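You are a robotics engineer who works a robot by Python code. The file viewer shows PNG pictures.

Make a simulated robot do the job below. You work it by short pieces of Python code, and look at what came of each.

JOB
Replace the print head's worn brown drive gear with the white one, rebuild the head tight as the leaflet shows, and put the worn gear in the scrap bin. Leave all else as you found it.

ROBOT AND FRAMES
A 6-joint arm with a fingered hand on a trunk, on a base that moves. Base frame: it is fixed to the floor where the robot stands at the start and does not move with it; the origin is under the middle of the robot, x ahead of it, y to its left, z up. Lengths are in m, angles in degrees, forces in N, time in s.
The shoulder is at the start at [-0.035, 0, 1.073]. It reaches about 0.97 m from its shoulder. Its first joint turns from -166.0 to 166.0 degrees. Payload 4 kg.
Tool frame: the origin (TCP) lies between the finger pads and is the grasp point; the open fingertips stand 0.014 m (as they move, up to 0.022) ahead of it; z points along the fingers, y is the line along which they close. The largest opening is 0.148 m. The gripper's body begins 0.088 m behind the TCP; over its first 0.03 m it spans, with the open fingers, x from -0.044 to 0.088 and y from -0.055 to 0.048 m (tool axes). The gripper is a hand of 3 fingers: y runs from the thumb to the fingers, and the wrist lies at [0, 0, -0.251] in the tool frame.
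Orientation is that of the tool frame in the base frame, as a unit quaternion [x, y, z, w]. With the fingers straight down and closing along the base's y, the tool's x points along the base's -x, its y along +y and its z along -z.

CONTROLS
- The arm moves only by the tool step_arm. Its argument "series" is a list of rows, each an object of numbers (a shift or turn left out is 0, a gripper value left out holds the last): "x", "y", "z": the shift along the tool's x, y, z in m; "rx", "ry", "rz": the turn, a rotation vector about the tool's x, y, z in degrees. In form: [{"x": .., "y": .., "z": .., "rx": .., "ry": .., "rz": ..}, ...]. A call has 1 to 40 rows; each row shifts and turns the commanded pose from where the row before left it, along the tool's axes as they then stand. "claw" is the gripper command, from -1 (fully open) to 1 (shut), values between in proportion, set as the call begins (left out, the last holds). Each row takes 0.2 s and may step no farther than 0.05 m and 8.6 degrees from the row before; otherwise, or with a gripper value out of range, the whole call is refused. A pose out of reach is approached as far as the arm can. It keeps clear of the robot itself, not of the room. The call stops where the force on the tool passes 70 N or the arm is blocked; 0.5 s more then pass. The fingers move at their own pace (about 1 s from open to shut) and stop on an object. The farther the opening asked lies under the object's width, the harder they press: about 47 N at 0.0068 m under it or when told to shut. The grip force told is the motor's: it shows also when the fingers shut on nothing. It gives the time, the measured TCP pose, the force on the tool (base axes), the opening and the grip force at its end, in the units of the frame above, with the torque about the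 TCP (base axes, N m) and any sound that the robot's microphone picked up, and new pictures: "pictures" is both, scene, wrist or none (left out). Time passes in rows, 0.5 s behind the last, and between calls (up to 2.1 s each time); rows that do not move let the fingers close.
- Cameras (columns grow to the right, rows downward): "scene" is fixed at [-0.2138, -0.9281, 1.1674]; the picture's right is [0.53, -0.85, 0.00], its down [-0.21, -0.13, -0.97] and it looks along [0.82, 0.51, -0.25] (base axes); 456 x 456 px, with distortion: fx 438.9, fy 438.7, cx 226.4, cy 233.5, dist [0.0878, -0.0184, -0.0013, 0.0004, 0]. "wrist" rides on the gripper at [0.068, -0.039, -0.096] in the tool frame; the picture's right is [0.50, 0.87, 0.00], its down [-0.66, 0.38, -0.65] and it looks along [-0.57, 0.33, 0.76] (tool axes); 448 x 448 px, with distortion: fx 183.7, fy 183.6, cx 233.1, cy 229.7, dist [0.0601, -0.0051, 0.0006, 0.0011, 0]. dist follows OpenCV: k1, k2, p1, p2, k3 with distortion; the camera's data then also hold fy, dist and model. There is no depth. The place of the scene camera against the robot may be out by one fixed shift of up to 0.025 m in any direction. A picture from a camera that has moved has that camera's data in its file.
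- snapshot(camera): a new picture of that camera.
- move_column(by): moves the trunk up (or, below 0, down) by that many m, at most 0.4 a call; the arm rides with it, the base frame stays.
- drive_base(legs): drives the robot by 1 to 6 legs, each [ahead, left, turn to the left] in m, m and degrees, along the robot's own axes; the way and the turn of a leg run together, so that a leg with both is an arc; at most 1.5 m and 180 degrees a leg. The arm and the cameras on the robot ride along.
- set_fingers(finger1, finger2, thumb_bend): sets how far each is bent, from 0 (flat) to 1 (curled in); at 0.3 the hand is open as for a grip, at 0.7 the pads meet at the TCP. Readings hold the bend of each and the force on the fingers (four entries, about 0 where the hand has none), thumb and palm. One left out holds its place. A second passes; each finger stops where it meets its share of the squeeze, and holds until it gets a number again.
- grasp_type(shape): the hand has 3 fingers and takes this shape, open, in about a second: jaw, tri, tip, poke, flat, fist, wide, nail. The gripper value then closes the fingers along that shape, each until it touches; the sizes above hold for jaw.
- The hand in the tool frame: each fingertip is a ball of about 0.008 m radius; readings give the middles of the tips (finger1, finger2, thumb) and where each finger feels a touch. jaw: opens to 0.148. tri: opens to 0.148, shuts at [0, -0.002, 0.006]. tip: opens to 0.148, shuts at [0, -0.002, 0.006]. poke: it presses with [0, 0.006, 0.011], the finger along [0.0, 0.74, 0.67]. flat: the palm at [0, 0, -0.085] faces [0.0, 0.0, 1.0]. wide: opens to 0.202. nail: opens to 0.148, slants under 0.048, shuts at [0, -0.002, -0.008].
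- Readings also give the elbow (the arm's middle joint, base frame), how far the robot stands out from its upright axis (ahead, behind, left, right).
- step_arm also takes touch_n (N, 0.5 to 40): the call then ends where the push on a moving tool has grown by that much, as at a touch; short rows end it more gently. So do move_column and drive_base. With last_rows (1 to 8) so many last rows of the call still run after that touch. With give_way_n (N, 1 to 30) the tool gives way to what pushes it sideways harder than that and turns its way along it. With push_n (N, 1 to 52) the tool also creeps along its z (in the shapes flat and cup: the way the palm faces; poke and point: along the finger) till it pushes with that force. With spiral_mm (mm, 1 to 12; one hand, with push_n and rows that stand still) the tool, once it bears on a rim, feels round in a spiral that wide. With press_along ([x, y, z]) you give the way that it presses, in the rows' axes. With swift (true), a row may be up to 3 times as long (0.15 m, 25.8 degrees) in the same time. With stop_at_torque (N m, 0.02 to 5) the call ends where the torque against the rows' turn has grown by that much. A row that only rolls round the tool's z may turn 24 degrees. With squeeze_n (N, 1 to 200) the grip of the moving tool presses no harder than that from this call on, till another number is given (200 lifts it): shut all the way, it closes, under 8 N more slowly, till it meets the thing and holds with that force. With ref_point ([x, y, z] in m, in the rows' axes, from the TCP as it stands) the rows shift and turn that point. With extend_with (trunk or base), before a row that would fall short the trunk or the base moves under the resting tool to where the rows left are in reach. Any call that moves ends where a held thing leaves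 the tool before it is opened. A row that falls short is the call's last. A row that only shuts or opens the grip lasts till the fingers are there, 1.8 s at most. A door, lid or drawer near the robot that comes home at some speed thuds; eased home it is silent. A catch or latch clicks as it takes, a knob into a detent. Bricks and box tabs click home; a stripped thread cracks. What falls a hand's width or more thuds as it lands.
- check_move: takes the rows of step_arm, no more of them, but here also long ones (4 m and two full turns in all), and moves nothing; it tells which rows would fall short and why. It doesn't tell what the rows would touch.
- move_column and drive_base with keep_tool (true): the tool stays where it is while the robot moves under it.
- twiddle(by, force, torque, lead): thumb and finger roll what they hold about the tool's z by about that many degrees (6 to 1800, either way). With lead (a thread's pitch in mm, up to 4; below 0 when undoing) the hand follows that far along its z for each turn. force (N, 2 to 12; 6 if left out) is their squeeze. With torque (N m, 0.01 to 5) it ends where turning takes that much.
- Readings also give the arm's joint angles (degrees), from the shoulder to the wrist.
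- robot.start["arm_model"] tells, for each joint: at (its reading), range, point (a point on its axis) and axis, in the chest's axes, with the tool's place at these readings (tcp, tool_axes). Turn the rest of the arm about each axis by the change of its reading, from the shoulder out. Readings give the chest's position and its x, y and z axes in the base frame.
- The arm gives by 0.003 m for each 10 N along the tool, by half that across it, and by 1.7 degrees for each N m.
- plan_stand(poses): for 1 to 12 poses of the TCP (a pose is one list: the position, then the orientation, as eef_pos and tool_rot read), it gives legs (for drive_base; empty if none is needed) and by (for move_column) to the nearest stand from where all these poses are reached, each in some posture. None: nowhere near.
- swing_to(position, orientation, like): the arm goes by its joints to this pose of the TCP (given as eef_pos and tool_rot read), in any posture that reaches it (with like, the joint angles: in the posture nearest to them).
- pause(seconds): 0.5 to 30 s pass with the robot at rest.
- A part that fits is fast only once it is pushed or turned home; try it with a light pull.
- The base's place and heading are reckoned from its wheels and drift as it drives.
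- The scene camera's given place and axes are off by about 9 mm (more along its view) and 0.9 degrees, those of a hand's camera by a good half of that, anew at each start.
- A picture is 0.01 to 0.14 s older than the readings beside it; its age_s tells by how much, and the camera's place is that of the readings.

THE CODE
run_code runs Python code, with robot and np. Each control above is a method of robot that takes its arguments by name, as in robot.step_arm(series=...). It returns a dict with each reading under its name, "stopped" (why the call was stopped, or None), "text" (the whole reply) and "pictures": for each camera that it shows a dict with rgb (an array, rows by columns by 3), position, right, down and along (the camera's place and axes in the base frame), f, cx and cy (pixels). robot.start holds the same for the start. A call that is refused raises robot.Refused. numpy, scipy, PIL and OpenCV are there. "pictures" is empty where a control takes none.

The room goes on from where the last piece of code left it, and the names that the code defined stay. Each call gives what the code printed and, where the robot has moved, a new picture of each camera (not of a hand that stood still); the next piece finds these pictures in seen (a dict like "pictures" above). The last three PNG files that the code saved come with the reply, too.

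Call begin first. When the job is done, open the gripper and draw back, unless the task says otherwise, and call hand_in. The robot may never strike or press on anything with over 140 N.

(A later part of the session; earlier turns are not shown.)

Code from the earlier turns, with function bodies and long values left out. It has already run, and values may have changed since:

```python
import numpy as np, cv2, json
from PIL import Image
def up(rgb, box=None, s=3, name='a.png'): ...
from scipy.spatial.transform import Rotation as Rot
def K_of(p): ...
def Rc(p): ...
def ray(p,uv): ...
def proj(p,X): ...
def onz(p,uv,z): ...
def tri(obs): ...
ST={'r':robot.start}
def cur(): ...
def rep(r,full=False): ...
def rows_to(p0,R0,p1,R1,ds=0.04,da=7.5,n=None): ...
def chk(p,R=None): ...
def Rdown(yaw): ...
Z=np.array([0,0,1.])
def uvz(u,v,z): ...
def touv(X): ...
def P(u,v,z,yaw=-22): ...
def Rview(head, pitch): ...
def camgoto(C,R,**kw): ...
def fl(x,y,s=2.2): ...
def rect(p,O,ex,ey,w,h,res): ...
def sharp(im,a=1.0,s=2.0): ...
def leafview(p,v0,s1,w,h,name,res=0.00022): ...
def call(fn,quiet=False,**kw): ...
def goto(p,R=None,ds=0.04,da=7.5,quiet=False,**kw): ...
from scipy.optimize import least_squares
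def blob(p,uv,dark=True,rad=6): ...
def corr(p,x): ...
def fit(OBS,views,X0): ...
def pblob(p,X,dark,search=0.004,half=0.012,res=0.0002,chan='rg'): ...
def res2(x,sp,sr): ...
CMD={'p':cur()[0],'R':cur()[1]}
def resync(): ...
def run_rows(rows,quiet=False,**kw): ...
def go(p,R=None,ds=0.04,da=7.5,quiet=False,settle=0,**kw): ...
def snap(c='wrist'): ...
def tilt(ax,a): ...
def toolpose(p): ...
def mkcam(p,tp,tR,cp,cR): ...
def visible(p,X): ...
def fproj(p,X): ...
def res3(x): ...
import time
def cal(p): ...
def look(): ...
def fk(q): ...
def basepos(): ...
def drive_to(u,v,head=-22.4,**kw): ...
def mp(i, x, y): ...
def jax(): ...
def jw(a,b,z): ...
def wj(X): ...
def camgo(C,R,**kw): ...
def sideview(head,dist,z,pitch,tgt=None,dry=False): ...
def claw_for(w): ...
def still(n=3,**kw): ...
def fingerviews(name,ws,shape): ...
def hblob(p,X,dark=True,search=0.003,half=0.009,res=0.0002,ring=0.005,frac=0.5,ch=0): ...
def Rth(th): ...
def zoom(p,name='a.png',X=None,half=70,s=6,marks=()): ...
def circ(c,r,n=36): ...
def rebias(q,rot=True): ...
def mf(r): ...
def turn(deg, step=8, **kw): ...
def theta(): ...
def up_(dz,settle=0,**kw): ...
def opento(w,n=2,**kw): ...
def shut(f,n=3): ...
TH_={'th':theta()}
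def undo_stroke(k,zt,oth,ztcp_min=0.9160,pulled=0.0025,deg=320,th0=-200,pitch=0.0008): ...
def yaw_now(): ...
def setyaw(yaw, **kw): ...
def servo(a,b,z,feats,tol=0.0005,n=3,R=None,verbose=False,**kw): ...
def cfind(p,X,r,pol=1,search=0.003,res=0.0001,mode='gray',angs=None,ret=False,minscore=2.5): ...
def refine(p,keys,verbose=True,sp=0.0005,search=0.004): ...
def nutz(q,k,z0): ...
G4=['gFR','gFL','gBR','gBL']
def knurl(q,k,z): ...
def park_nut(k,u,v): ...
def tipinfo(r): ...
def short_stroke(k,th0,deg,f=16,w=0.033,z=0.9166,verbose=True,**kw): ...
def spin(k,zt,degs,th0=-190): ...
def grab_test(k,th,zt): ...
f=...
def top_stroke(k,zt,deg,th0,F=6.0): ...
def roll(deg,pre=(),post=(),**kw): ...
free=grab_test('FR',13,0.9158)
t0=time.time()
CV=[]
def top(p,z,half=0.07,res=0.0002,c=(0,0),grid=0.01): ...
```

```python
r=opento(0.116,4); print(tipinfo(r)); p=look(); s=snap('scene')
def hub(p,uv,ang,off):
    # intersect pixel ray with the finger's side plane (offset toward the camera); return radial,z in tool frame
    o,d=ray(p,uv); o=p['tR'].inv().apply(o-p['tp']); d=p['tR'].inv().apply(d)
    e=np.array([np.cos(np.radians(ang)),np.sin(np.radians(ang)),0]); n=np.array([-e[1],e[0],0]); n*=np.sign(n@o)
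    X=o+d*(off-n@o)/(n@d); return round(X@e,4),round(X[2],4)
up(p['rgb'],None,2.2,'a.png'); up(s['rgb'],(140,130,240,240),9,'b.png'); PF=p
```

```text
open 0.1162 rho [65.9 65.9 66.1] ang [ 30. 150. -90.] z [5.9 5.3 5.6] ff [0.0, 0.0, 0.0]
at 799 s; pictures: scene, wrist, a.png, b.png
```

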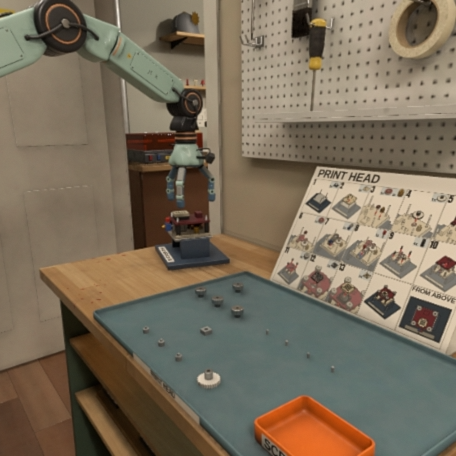

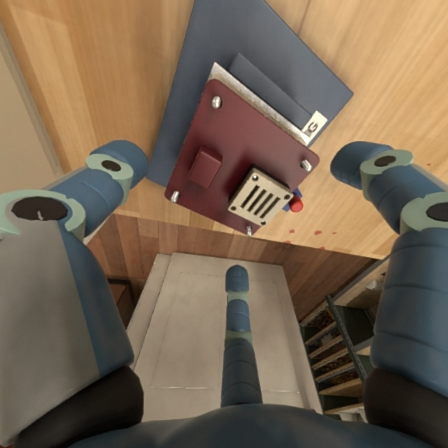

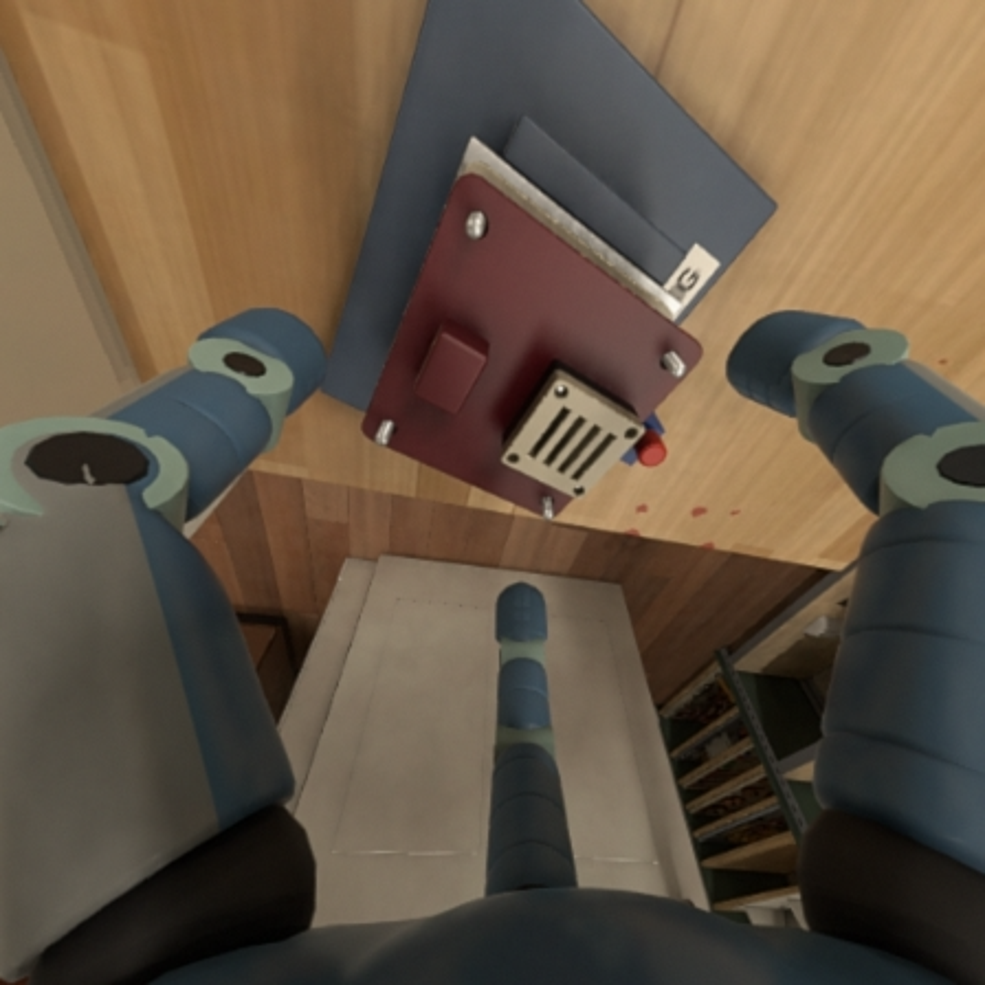

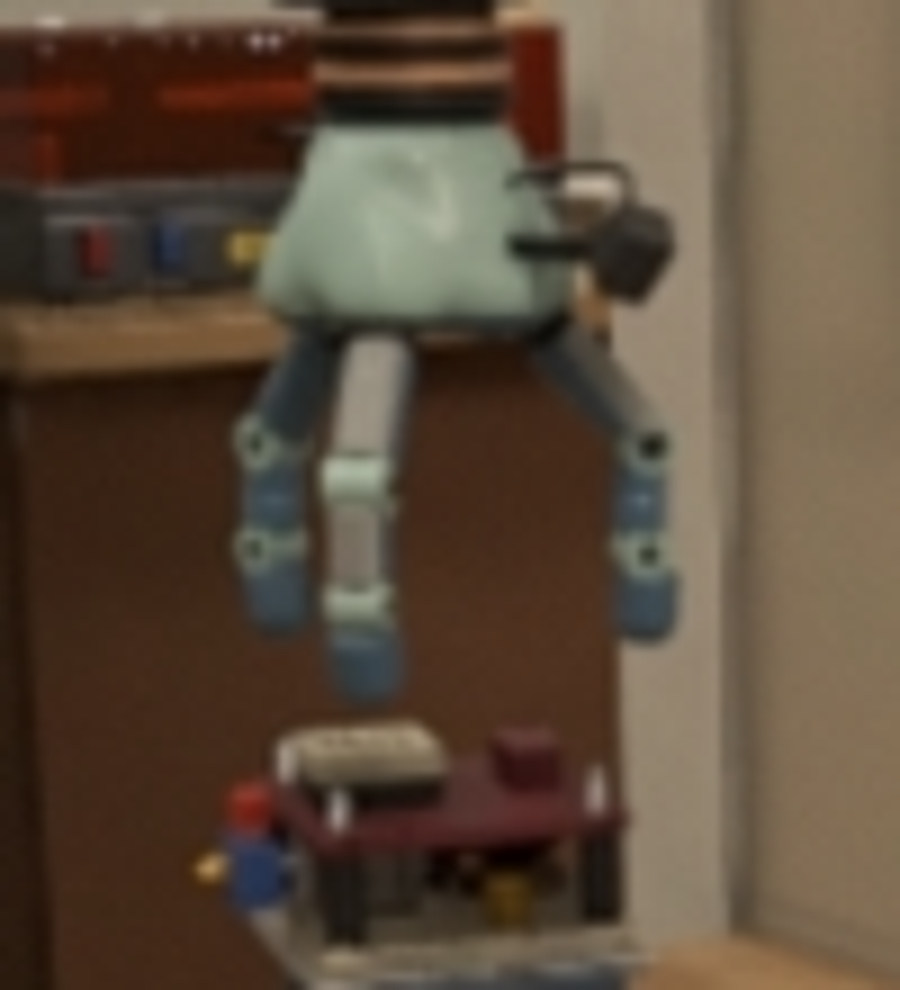

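```python
t0=time.time()
opento(0.134,2); rebias(CV[2],rot=False)
q=servo(-0.006,0,0.918,G4,n=2,verbose=True)
q=servo(-0.006,0,0.8945,G4,n=2,touch_n=3,verbose=True)
print(tipinfo(ST['r']))
r=shut(12,4); print(tipinfo(r),mf(r),r.get('touch'))
CG0=refine(look(),G4); up(CG0['rgb'],None,2.2,'a.png'); print(time.time()-t0)
```

```text
refine [('gFR', 8.8, 0.1), ('gFL', 8.9, 0.2), ('gBL', 8.7, 0.2)] tcp(jig,mm) [ -6.91   1.1  917.97] shift [-0.6 -1.   0.5] tilt [-0.24  0.18]
refine [('gFR', 8.2, 0.2), ('gFL', 7.7, 0.1), ('gBR', 6.4, 0.6), ('gBL', 8.4, 0.3)] tcp(jig,mm) [ -5.86  -0.33 917.46] shift [-0.1 -1.7  0.1] tilt [-0.14  0.16]
servo err mm [ 0.14 -0.33 -0.54] tilt [-0.14  0.16] None
refine [('gFR', 8.8, 0.2), ('gFL', 7.8, 0.2), ('gBR', 8.5, 0.2), ('gBL', 7.8, 0.1)] tcp(jig,mm) [ -6.07  -0.22 894.96] shift [-0.4 -0.3  0.6] tilt [-0.14  0.18]
servo err mm [-0.07 -0.22  0.46] tilt [-0.14  0.18] None
open 0.1330 rho [75.4 74.7 74.2] ang [ 31. 150. -90.] z [6.  5.7 5.3] ff [0.0, 0.1, 0.1]
open 0.1098 rho [62.4 62.2 61.1] ang [ 29. 151. -91.] z [6.2 6.3 6. ] ff [8.9, 9.0, 8.1] [ 0.01 -0.14  0.03] [[0.0494, 0.0297, 0.0056], [-0.0499, 0.03, 0.0056], [-0.0005, -0.055, 0.0041]]
refine [('gFR', 8.5, 0.1), ('gFL', 8.1, 0.2), ('gBR', 7.8, 0.3), ('gBL', 8.3, 0.4)] tcp(jig,mm) [ -5.57   0.11 894.04] shift [ 0.1 -0.3 -0.1] tilt [-0.1   0.16]
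24.386417388916016
at 804 s; pictures: scene, wrist, a.png
```

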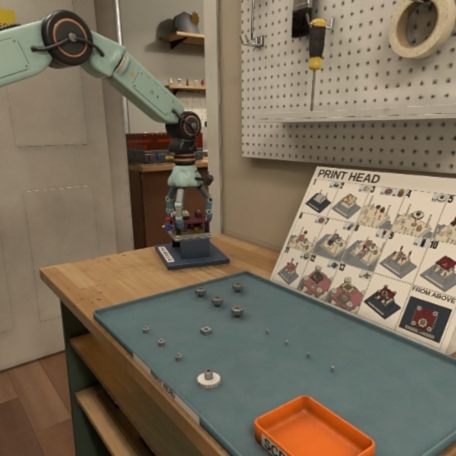

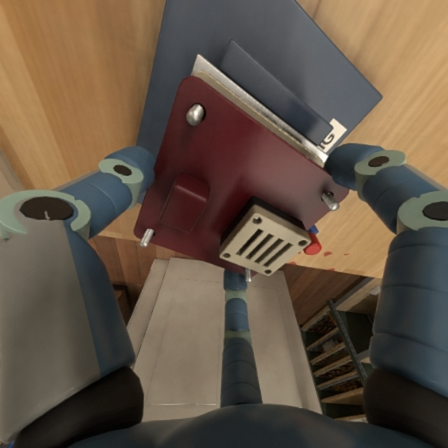

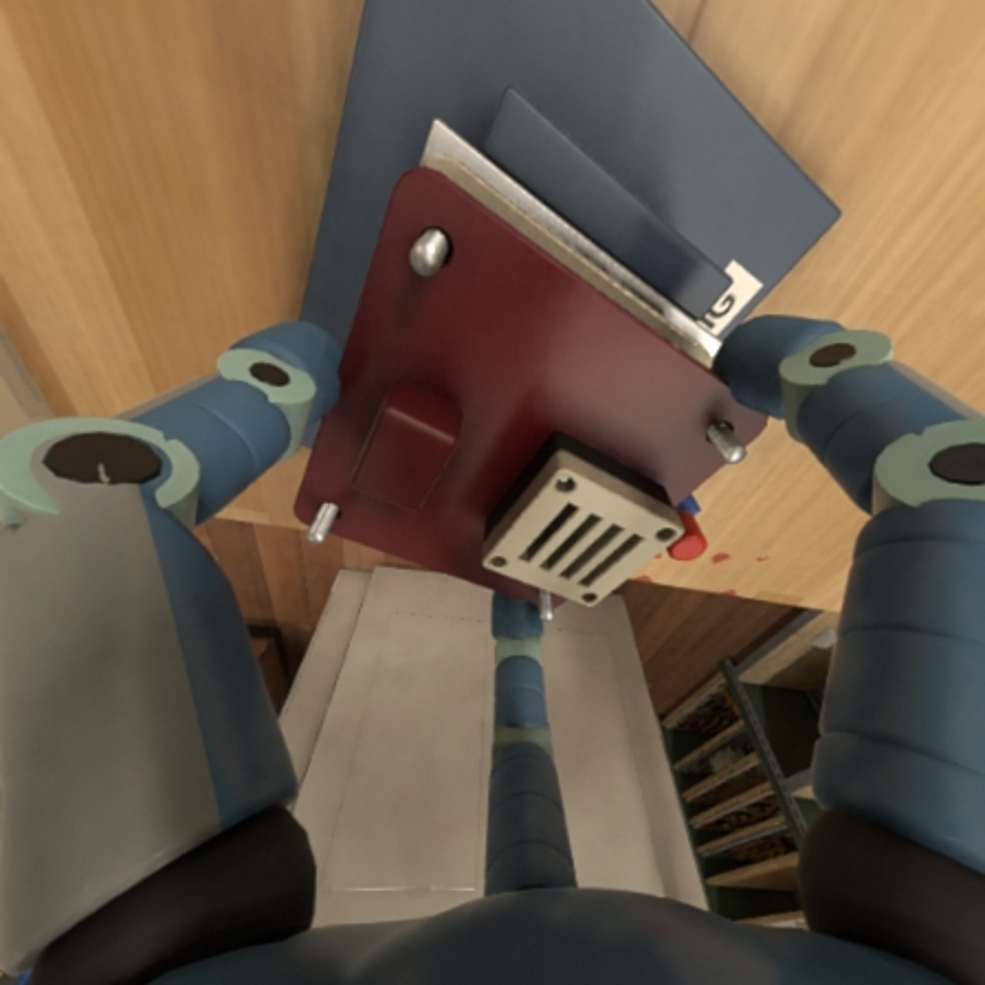

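```python
t0=time.time()
for i in range(3):
    r=run_rows([dict(z=-0.002)]*(1+i)+[dict(x=0)]*2,quiet=True); print(mf(r),r['wrist_torque'],r['eef_pos'],tipinfo(r))
    if mf(r)[2]<-5: break
else:
    r=run_rows([dict(z=-0.002)]*5+[dict(x=0)]*2,touch_n=4); print(mf(r))
CG1=look(); up(CG1['rgb'],None,2.2,'a.png'); print(time.time()-t0)
```

```text
[ 0.8   0.31 -0.1 ] [-0.02, 0.01, -0.03] [0.7597, -0.1948, 0.8967] open 0.1090 rho [62.4 62.2 61.1] ang [ 29. 151. -91.] z [6.2 6.3 6. ] ff [8.4, 9.1, 7.8]
[ 0.88  0.68 -2.24] [0.01, 0.02, 0.03] [0.759, -0.1958, 0.9003] open 0.1084 rho [61.  62.2 59.8] ang [ 28. 151. -90.] z [5.6 6.3 5.7] ff [8.5, 9.5, 7.7]
[ 0.41 -0.15 -0.73] [0.03, 0.03, 0.05] [0.7603, -0.1949, 0.9076] open 0.1079 rho [62.  62.2 59.8] ang [ 29. 151. -90.] z [6.2 6.3 5.7] ff [9.1, 9.2, 7.4]
t 808.9 pos [0.7601, -0.1947, 0.9153] F [3.5, -2.6, -1.7] T [-0.04, 0.01, -0.11] open 0.1006 gf 12.4 stop stopped in row 6: the force on the tool changed by as much as was asked; the commanded pose now lies on the row's line, as far along as the tool got
  >> stopped in row 6: the force on the tool changed by as much as was asked; the commanded pose now lies on the row's line, as far along as the tool got
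[ 4.35  0.26 -1.7 ]
28.4439697265625
at 809 s; pictures: scene, wrist, a.png
```

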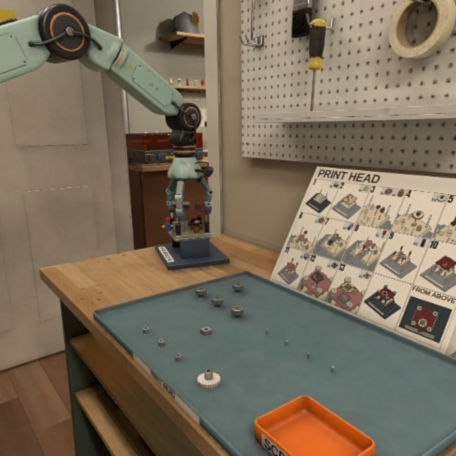

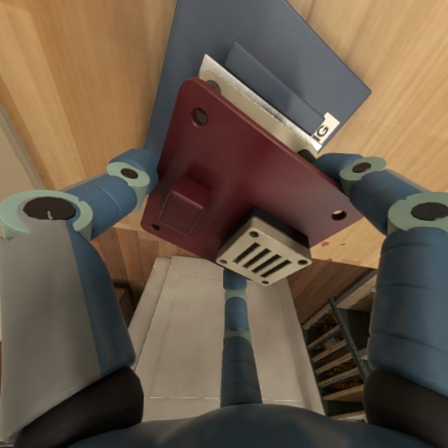

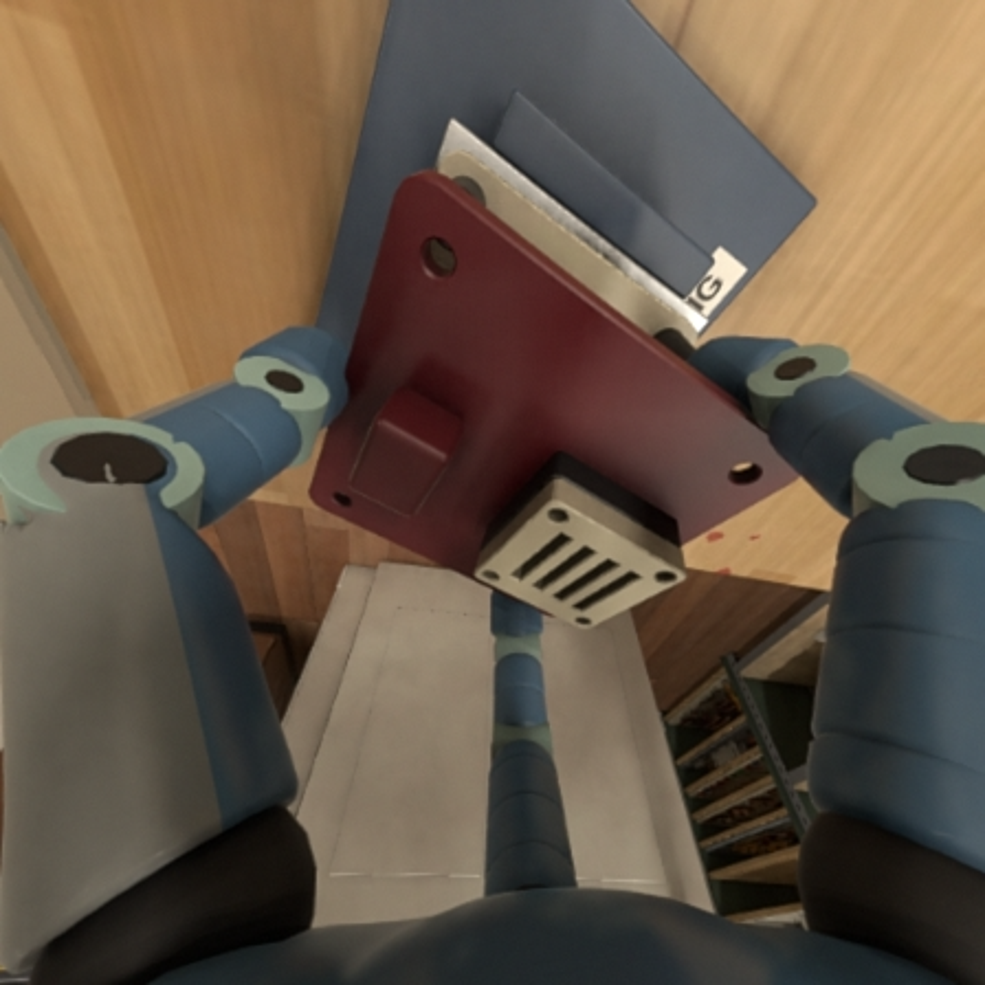

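```python
r=ST['r']; print(r['text'])
p=CG1
CM={'hBR':((0.04,-0.04,0),(438,256)),'hFR':((-0.04,-0.04,0),(744,472)),'hBL':((0.04,0.04,0),(342,498)),
    'gBR':((-0.006,-0.016,0.0183),(559,514)),'gFR':((-0.038,-0.016,0.0183),(665,577)),'gBL':((-0.006,0.016,0.0183),(491,575)),'gFL':((-0.038,0.016,0.0183),(583,621))}
def fitpose(p,CM,x0):
    Pm=np.array([v[0] for v in CM.values()]); uv=np.array([v[1] for v in CM.values()],float)
    def W(x,Pm): Y=Rot.from_rotvec(x[3:]).apply(Pm)+x[:3]; return np.array([jw(*y) for y in Y])
    s=least_squares(lambda x:(fproj(p,W(x,Pm))-uv).ravel(),x0,x_scale=0.001); return s.x,s.fun
x,e=fitpose(p,{k:(v[0],f(*v[1])) for k,v in CM.items()} if callable(f) else {k:(v[0],(v[1][0]/2.2-0.27,v[1][1]/2.2-0.27)) for k,v in CM.items()},np.array([0,0,0.915,0,0,0]))
print(x[:3],np.degrees(x[3:]),e.round(1))
for c in [(0.04,-0.04),(-0.04,-0.04),(0.04,0.04),(-0.04,0.04)]: print(c,Rot.from_rotvec(x[3:]).apply([*c,-0.006])+x[:3])
print('tips',[wj(p['tp']+p['tR'].apply(t)) for t in r['fingertips']]); print('touch',[wj(p['tp']+p['tR'].apply(t)) for t in r['touch']])
up(snap('scene')['rgb'],(145,165,235,255),11,'b.png')
```

```text
time: 808.9
eef_pos: [0.7601, -0.1947, 0.9153]
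tool_rot: [-0.422, 0.907, 0.001, -0.001]
ft_force: [3.5, -2.6, -1.7]
wrist_torque: [-0.04, 0.01, -0.11]
opening: 0.1006
grasp_force: 12.4
shape: tip
bend: [0.45, 0.41, 0.43]
finger forces: [5.0, 9.2, 0.0, 0.0, 8.1, 0.0]
fingertips: [[0.0478, 0.0271, 0.0061], [-0.0537, 0.0282, 0.006], [-0.0005, -0.059, 0.0062]]
touch: [[0.0487, 0.0295, -0.0128], [-0.049, 0.0277, 0.0041], [-0.0004, -0.0544, 0.0035]]
joint angles: [-5.6, 55.2, 0.0, 64.6, -0.4, 56.3, -156.4]
elbow: [0.4662, -0.106, 1.3297]
joints allow a turn about the tool's z of: [330.0, -10.0]
trunk travel left (down, up): [-0.315, 0.001]
robot x, y, heading: [0.1443, -0.0079, -22.4]
stands out: [0.721, 0.26, 0.369, 0.26]
chest position: [0.1124, 0.0032, 1.1692]
chest axes: [[0.9225, -0.3795, -0.0706], [0.3804, 0.9248, 0.0], [0.0652, -0.0268, 0.9975]]
stopped in row 6: the force on the tool changed by as much as was asked; the commanded pose now lies on the row's line, as far along as the tool got
[-0.0002  0.0009  0.9211] [-8.8546  6.8419 -0.9132] [ 0.3  0.2  0.5  0.1 -0.1  0.2 -0.7  0.3  0.2 -0.6 -0.3 -0.1 -0.  -0.1]
(0.04, -0.04) [ 0.0385 -0.0406  0.9167]
(-0.04, -0.04) [-0.0409 -0.0386  0.9261]
(0.04, 0.04) [0.039  0.0385 0.9043]
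(-0.04, 0.04) [-0.0404  0.0405  0.9137]
tips [array([-0.032 , -0.0462,  0.9097]), array([-0.0329,  0.0553,  0.9098]), array([0.0541, 0.002 , 0.9093])]
touch [array([-0.0344, -0.0471,  0.9286]), array([-0.0324,  0.0506,  0.9117]), array([0.0496, 0.0019, 0.9121])]
at 809 s; pictures: b.png
```

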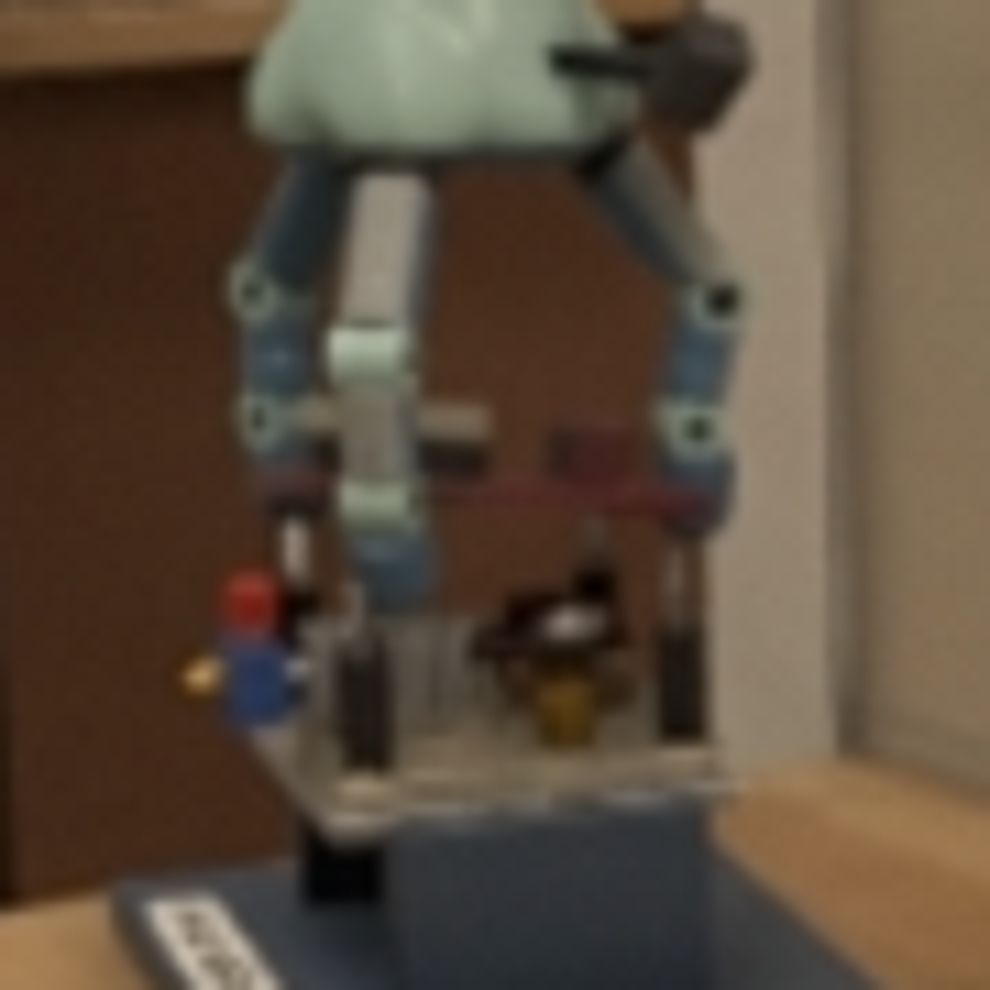

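```python
def shift(da=0,db=0,dz=0,settle=2,n=1,**kw):
    A,B=jax(); d=CMD['R'].inv().apply(da*A+db*B+dz*Z)/n
    return run_rows([dict(x=float(d[0]),y=float(d[1]),z=float(d[2]))]*n+[dict(x=0)]*settle,quiet=True,**kw)
for da,db,dz in [(0.0012,0.0003,0),(0.0005,0,0.002),(0,0,0.002),(0,0,0.002),(0,0,0.003)]:
    r=shift(da,db,dz); F=mf(r); print(F,r['wrist_torque'],r['eef_pos'],tipinfo(r),np.array(r['touch'])[:,2])
    if np.linalg.norm(F)>6: break
CG2=look(); up(CG2['rgb'],None,2.2,'a.png'); up(snap('scene')['rgb'],(145,165,235,255),11,'b.png')
```

```text
[ 2.    0.68 -0.77] [-0.02, 0.03, -0.06] [0.7626, -0.1965, 0.9142] open 0.1006 rho [54.5 59.6 58.1] ang [ 29. 153. -90.] z [6.8 7.  6. ] ff [5.8, 8.6, 7.2] [-0.0117  0.0029  0.0039]
[ 0.27  0.13 -0.68] [0.01, 0.02, -0.02] [0.7634, -0.1956, 0.9171] open 0.0922 rho [53.8 51.  53.1] ang [ 28. 154. -90.] z [6.2 6.8 7.4] ff [8.1, 7.0, 3.7] [-0.0158 -0.0097  0.0019]
[ 0.11  0.08 -0.78] [-0.03, 0.02, 0.01] [0.7628, -0.1962, 0.9194] open 0.0923 rho [55.  50.1 53.1] ang [ 27. 153. -90.] z [5.6 7.2 7.4] ff [8.6, 6.7, 3.6] [-0.0158 -0.0098  0.0021]
[-0.18  0.16 -1.13] [-0.01, -0.03, -0.03] [0.7632, -0.195, 0.9209] open 0.0914 rho [53.2 52.  53.4] ang [ 27. 152. -90.] z [5.5 7.2 5.8] ff [8.1, 6.3, 3.4] [-0.0158 -0.0106  0.0004]
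[-0.28 -0.07 -0.67] [0.0, -0.02, 0.01] [0.761, -0.1959, 0.924] open 0.0919 rho [54.9 52.  53.4] ang [ 28. 152. -90.] z [7.  7.2 5.8] ff [8.4, 6.6, 3.2] [-0.016  -0.0117  0.0009]
at 814 s; pictures: scene, wrist, a.png, b.png
```

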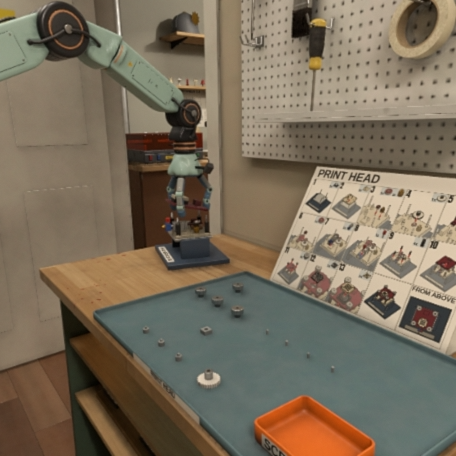

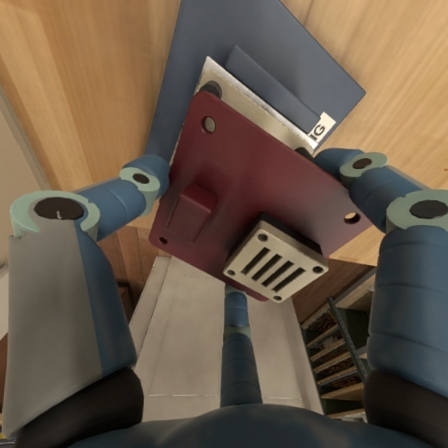

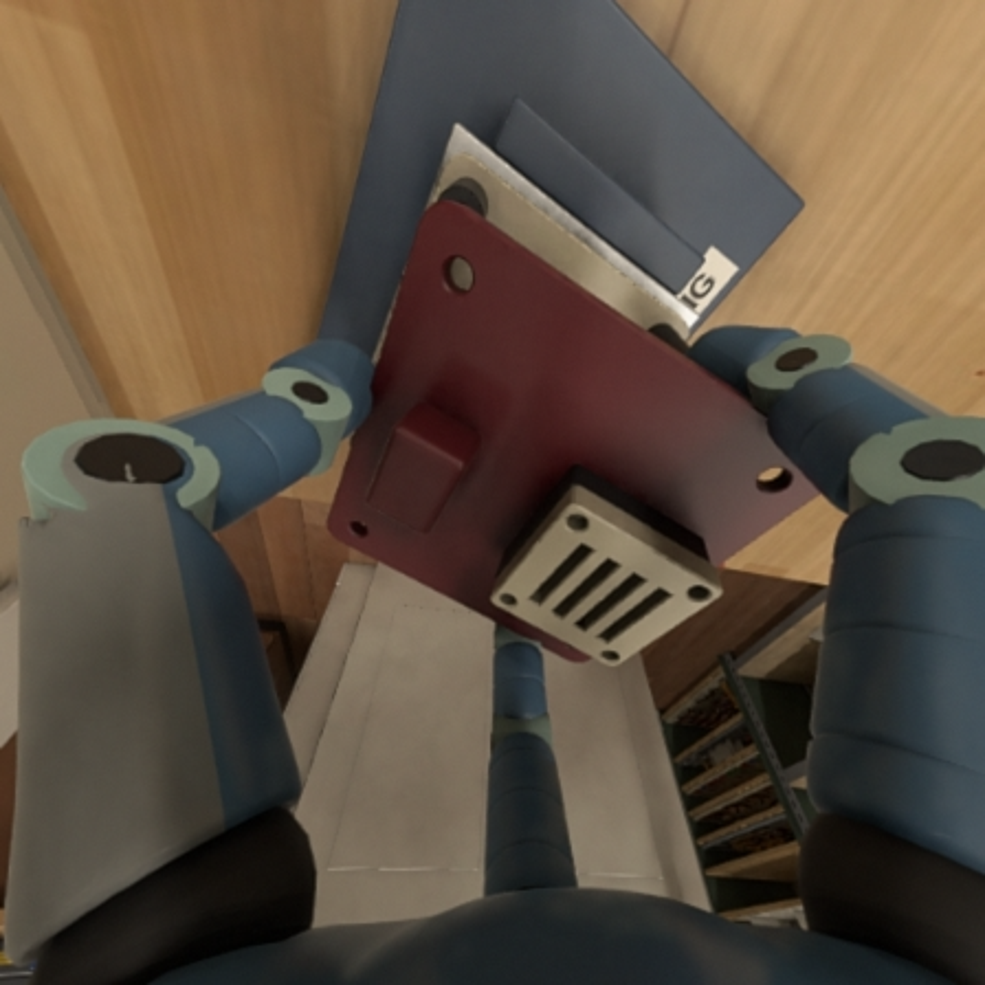

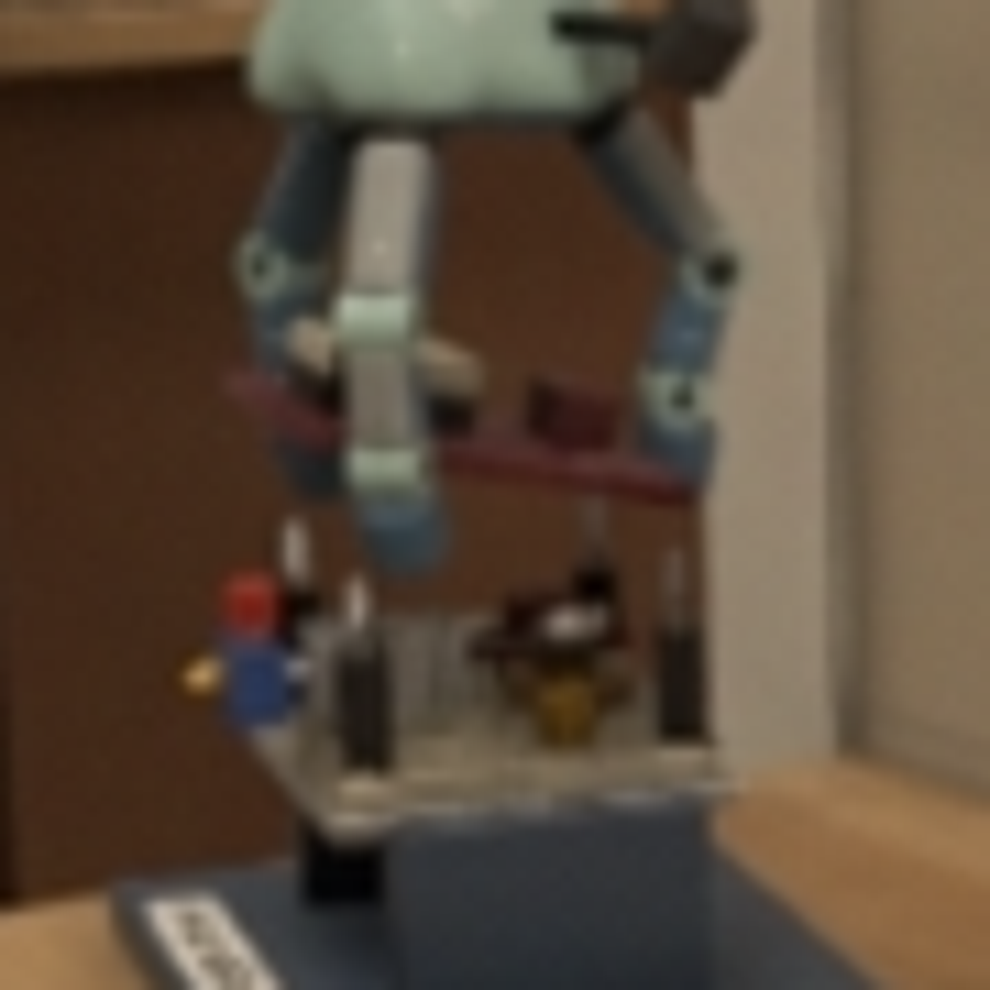

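```python
p0,R0=CMD['p'].copy(),CMD['R']
w1=p0+0.022*Z; w2=uvz(0.54,0.06,w1[2]); w3=uvz(0.54,0.06,0.815)
rows=rows_to(p0,R0,w1,R0,0.011)+rows_to(w1,R0,w2,R0,0.03)+rows_to(w2,R0,w3,R0,0.025)+[dict(x=0)]
r=run_rows(rows,squeeze_n=8); print(mf(r),tipinfo(r),r.get('touch'))
CG3=look(); up(CG3['rgb'],None,2.2,'a.png'); up(snap('scene')['rgb'],(50,190,170,310),8,'b.png')
```

```text
t 815.8 pos [0.7292, -0.1886, 0.9452] F [0.7, 0.3, -1.0] T [-0.01, 0.01, -0.01] open 0.095 gf 7.6 stop stopped in row 6: the held thing left the tool; the commanded pose is now the measured one
  >> stopped in row 6: the held thing left the tool; the commanded pose is now the measured one
[ 0.34  0.68 -1.  ] open 0.0950 rho [54.1 55.2 54.4] ang [ 28. 152. -90.] z [7.2 6.5 6.4] ff [4.6, 4.5, 0.1] [[0.0492, 0.0312, -0.0194], [-0.0485, 0.0306, -0.018], None]
at 818 s; pictures: scene, wrist, a.png, b.png
```

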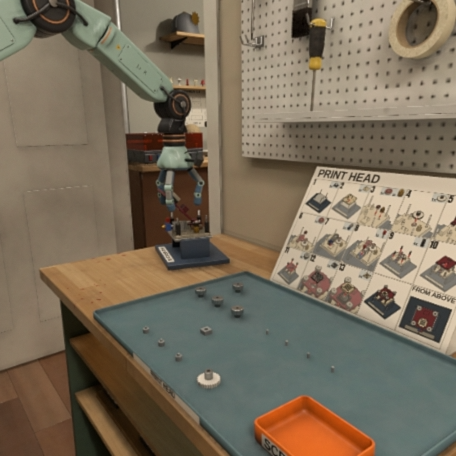

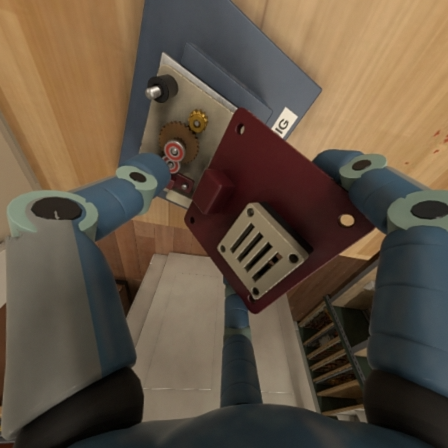

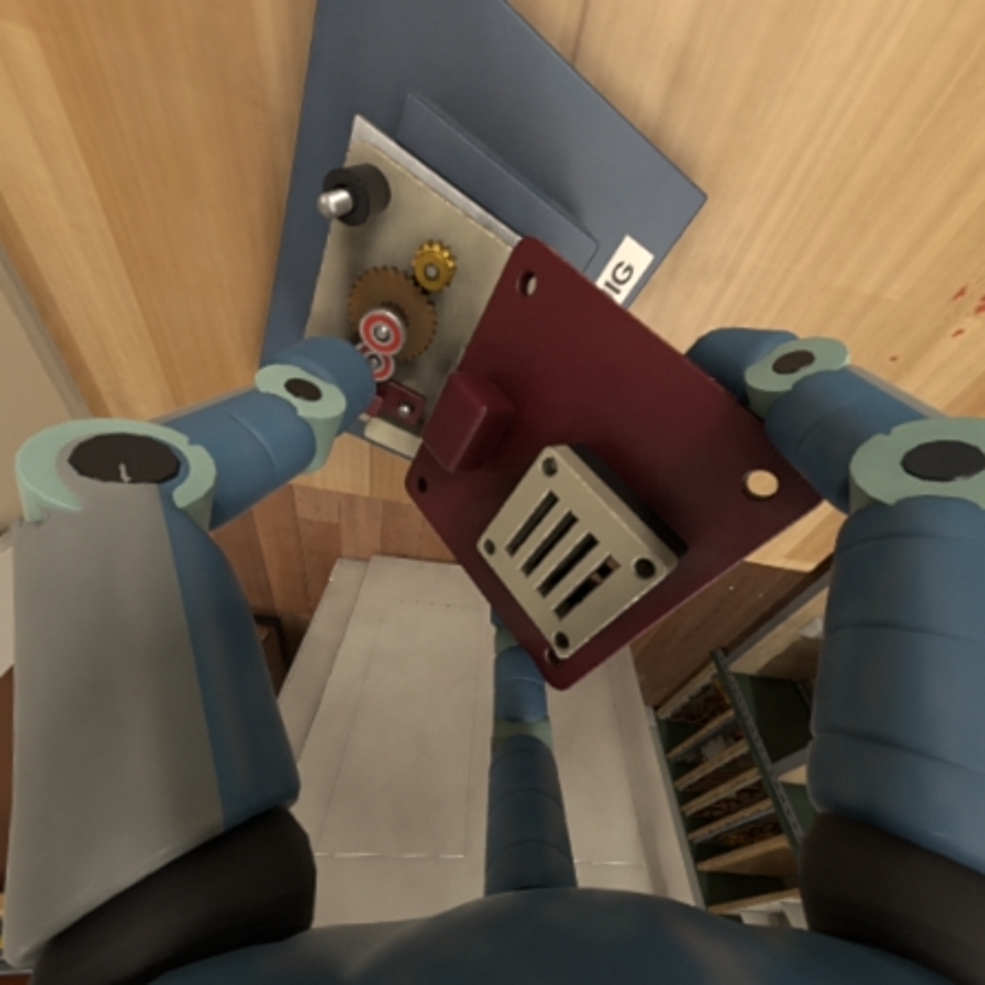

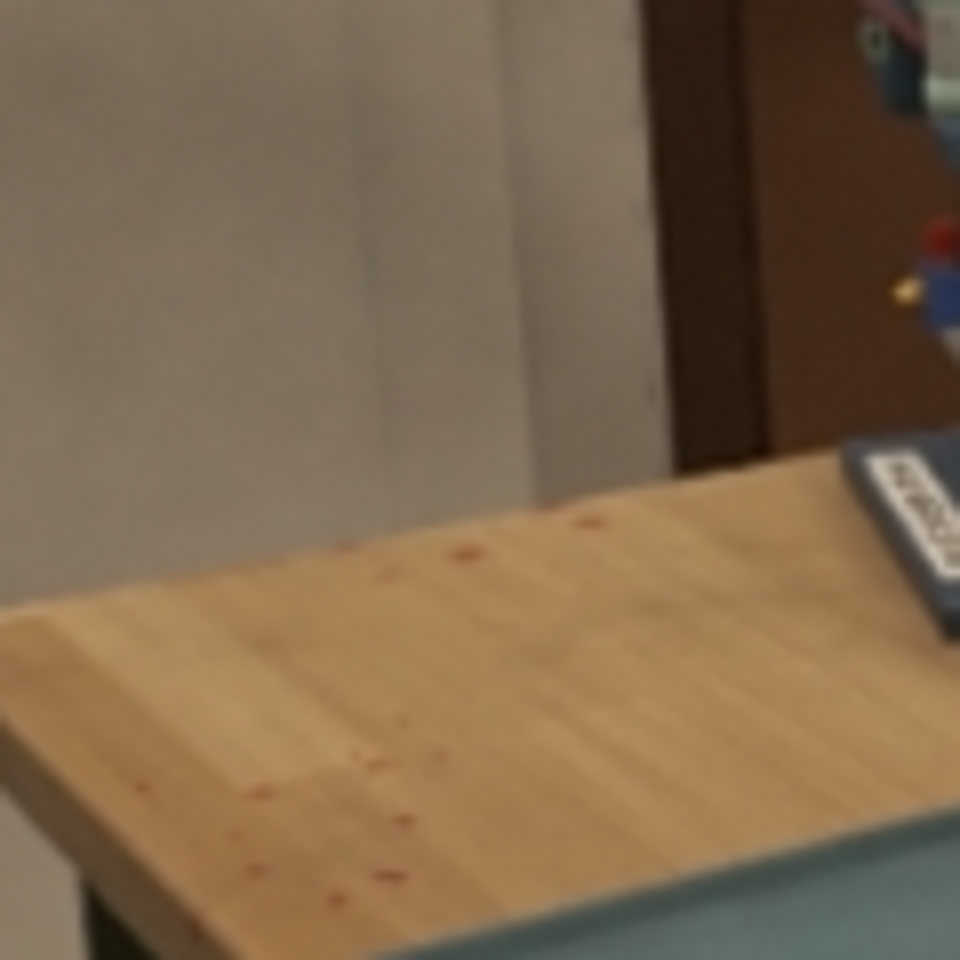

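```python
g2=lambda a,b:(a/2.2-0.27,b/2.2-0.27)
CM={'hBR':((0.04,-0.04,0),g2(527,283)),'hFR':((-0.04,-0.04,0),g2(760,484)),'hBL':((0.04,0.04,0),g2(422,485)),'hFL':((-0.04,0.04,0),g2(550,658)),
    'gBR':((-0.006,-0.016,0.0183),g2(550,466)),'gFR':((-0.038,-0.016,0.0183),g2(645,568)),'gBL':((-0.006,0.016,0.0183),g2(490,546)),'gFL':((-0.038,0.016,0.0183),g2(561,639))}
p=CG3
x,e=fitpose(p,CM,np.array([-0.04,0,0.945,0,0.6,0])); print(x[:3],np.degrees(x[3:]),e.round(1))
for c in [(0.05,-0.05),(-0.05,-0.05),(0.05,0.05),(-0.05,0.05)]: print(c,Rot.from_rotvec(x[3:]).apply([*c,-0.006])+x[:3])
r=ST['r']; print('tcp',wj(p['tp']),'tips',[wj(p['tp']+p['tR'].apply(t)) for t in r['fingertips']]); print('touch',[wj(p['tp']+p['tR'].apply(t)) for t in r['touch'] if t])
up(snap('scene')['rgb'],(140,150,230,250),10,'b.png'); print(r['text'])
```

```text
[-0.0403 -0.0144  0.9416] [ 1.7262 46.5006  1.3093] [ 0.4  0.2 -0.1  0.4 -0.5 -0.4  1.2 -0.2 -0.1 -0.2 -0.2 -0.5 -0.8  0.2  0.   0.3]
(0.05, -0.05) [-0.0098 -0.0627  0.8994]
(-0.05, -0.05) [-0.0786 -0.0659  0.9719]
(0.05, 0.05) [-0.0107  0.0373  0.903 ]
(-0.05, 0.05) [-0.0795  0.0341  0.9755]
tcp [-0.0343 -0.0148  0.9454] tips [array([-0.0592, -0.0628,  0.938 ]), array([-0.0603,  0.034 ,  0.939 ]), array([ 0.0201, -0.0151,  0.939 ])]
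touch [array([-0.0654, -0.0641,  0.9646]), array([-0.065 ,  0.0336,  0.9635])]
time: 815.8
eef_pos: [0.7292, -0.1886, 0.9452]
tool_rot: [-0.423, 0.906, 0.001, 0.001]
ft_force: [0.7, 0.3, -1.0]
wrist_torque: [-0.01, 0.01, -0.01]
opening: 0.095
grasp_force: 7.6
shape: tip
bend: [0.45, 0.45, 0.45]
finger forces: [4.6, 4.5, 0.0, 0.0, 0.1, 0.1]
fingertips: [[0.048, 0.025, 0.0072], [-0.0488, 0.0259, 0.0065], [0.0004, -0.0544, 0.0064]]
touch: [[0.0492, 0.0312, -0.0194], [-0.0485, 0.0306, -0.018], -]
joint angles: [-5.3, 47.2, 0.0, 75.7, -0.3, 53.0, -157.0]
elbow: [0.4395, -0.1024, 1.3721]
joints allow a turn about the tool's z of: [330.0, -10.0]
trunk travel left (down, up): [-0.315, 0.001]
robot x, y, heading: [0.1444, -0.0079, -22.4]
stands out: [0.687, 0.26, 0.369, 0.26]
chest position: [0.1127, 0.0033, 1.1693]
chest axes: [[0.9225, -0.3795, -0.0704], [0.3804, 0.9248, -0.0001], [0.0651, -0.0267, 0.9975]]
stopped in row 6: the held thing left the tool; the commanded pose is now the measured one
at 820 s; pictures: b.png
```

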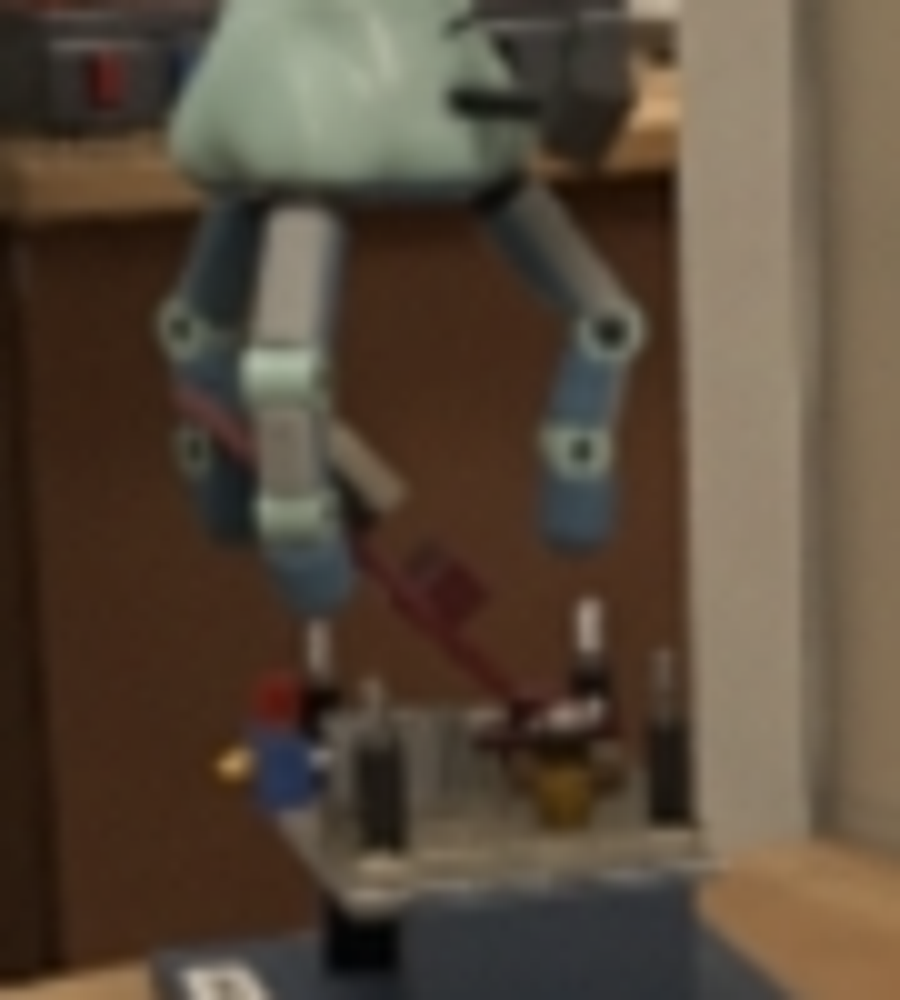

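```python
def smooth_rows(pts,R,vmax=0.03):
    pts=[np.array(q) for q in pts]; L=np.r_[0,np.cumsum([np.linalg.norm(b-a) for a,b in zip(pts,pts[1:])])]
    n=int(np.ceil(L[-1]/vmax*1.35))+1; t=np.linspace(0,1,n+1); w=np.minimum(1,np.minimum(t[1:]-0.5/n,1-t[1:]+0.5/n)/0.25); s=np.r_[0,np.cumsum(w)]; s*=L[-1]/s[-1]
    P=np.stack([np.interp(s,L,[q[i] for q in pts]) for i in range(3)],1); D=R.inv().apply(np.diff(P,axis=0))
    return [dict(x=float(d[0]),y=float(d[1]),z=float(d[2])) for d in D]
p0,R0=CMD['p'].copy(),CMD['R']
w1=p0+0.032*Z; w2=uvz(0.62,0.075,w1[2]); w3=uvz(0.56,0.06,0.91); w4=uvz(0.56,0.06,0.852)
r=run_rows(smooth_rows([p0,w1,w2,w3,w4],R0,0.022)); print(mf(r),tipinfo(r),r.get('touch'))
CG4=look(); up(CG4['rgb'],None,2.2,'a.png'); up(snap('scene')['rgb'],(70,180,200,310),7,'b.png')
```

```text
t 826.2 pos [0.5395, -0.1583, 0.8521] F [-0.2, -0.3, -0.8] T [-0.01, -0.01, 0.01] open 0.0949 gf 8.1 stop None
[ 0.04 -0.36 -0.8 ] open 0.0949 rho [54.1 55.2 54.4] ang [ 28. 152. -90.] z [7.2 6.5 6.4] ff [4.4, 4.4, 0.0] [[0.0493, 0.0311, -0.0188], [-0.0489, 0.0307, -0.0179], None]
at 828 s; pictures: scene, wrist, a.png, b.png
```

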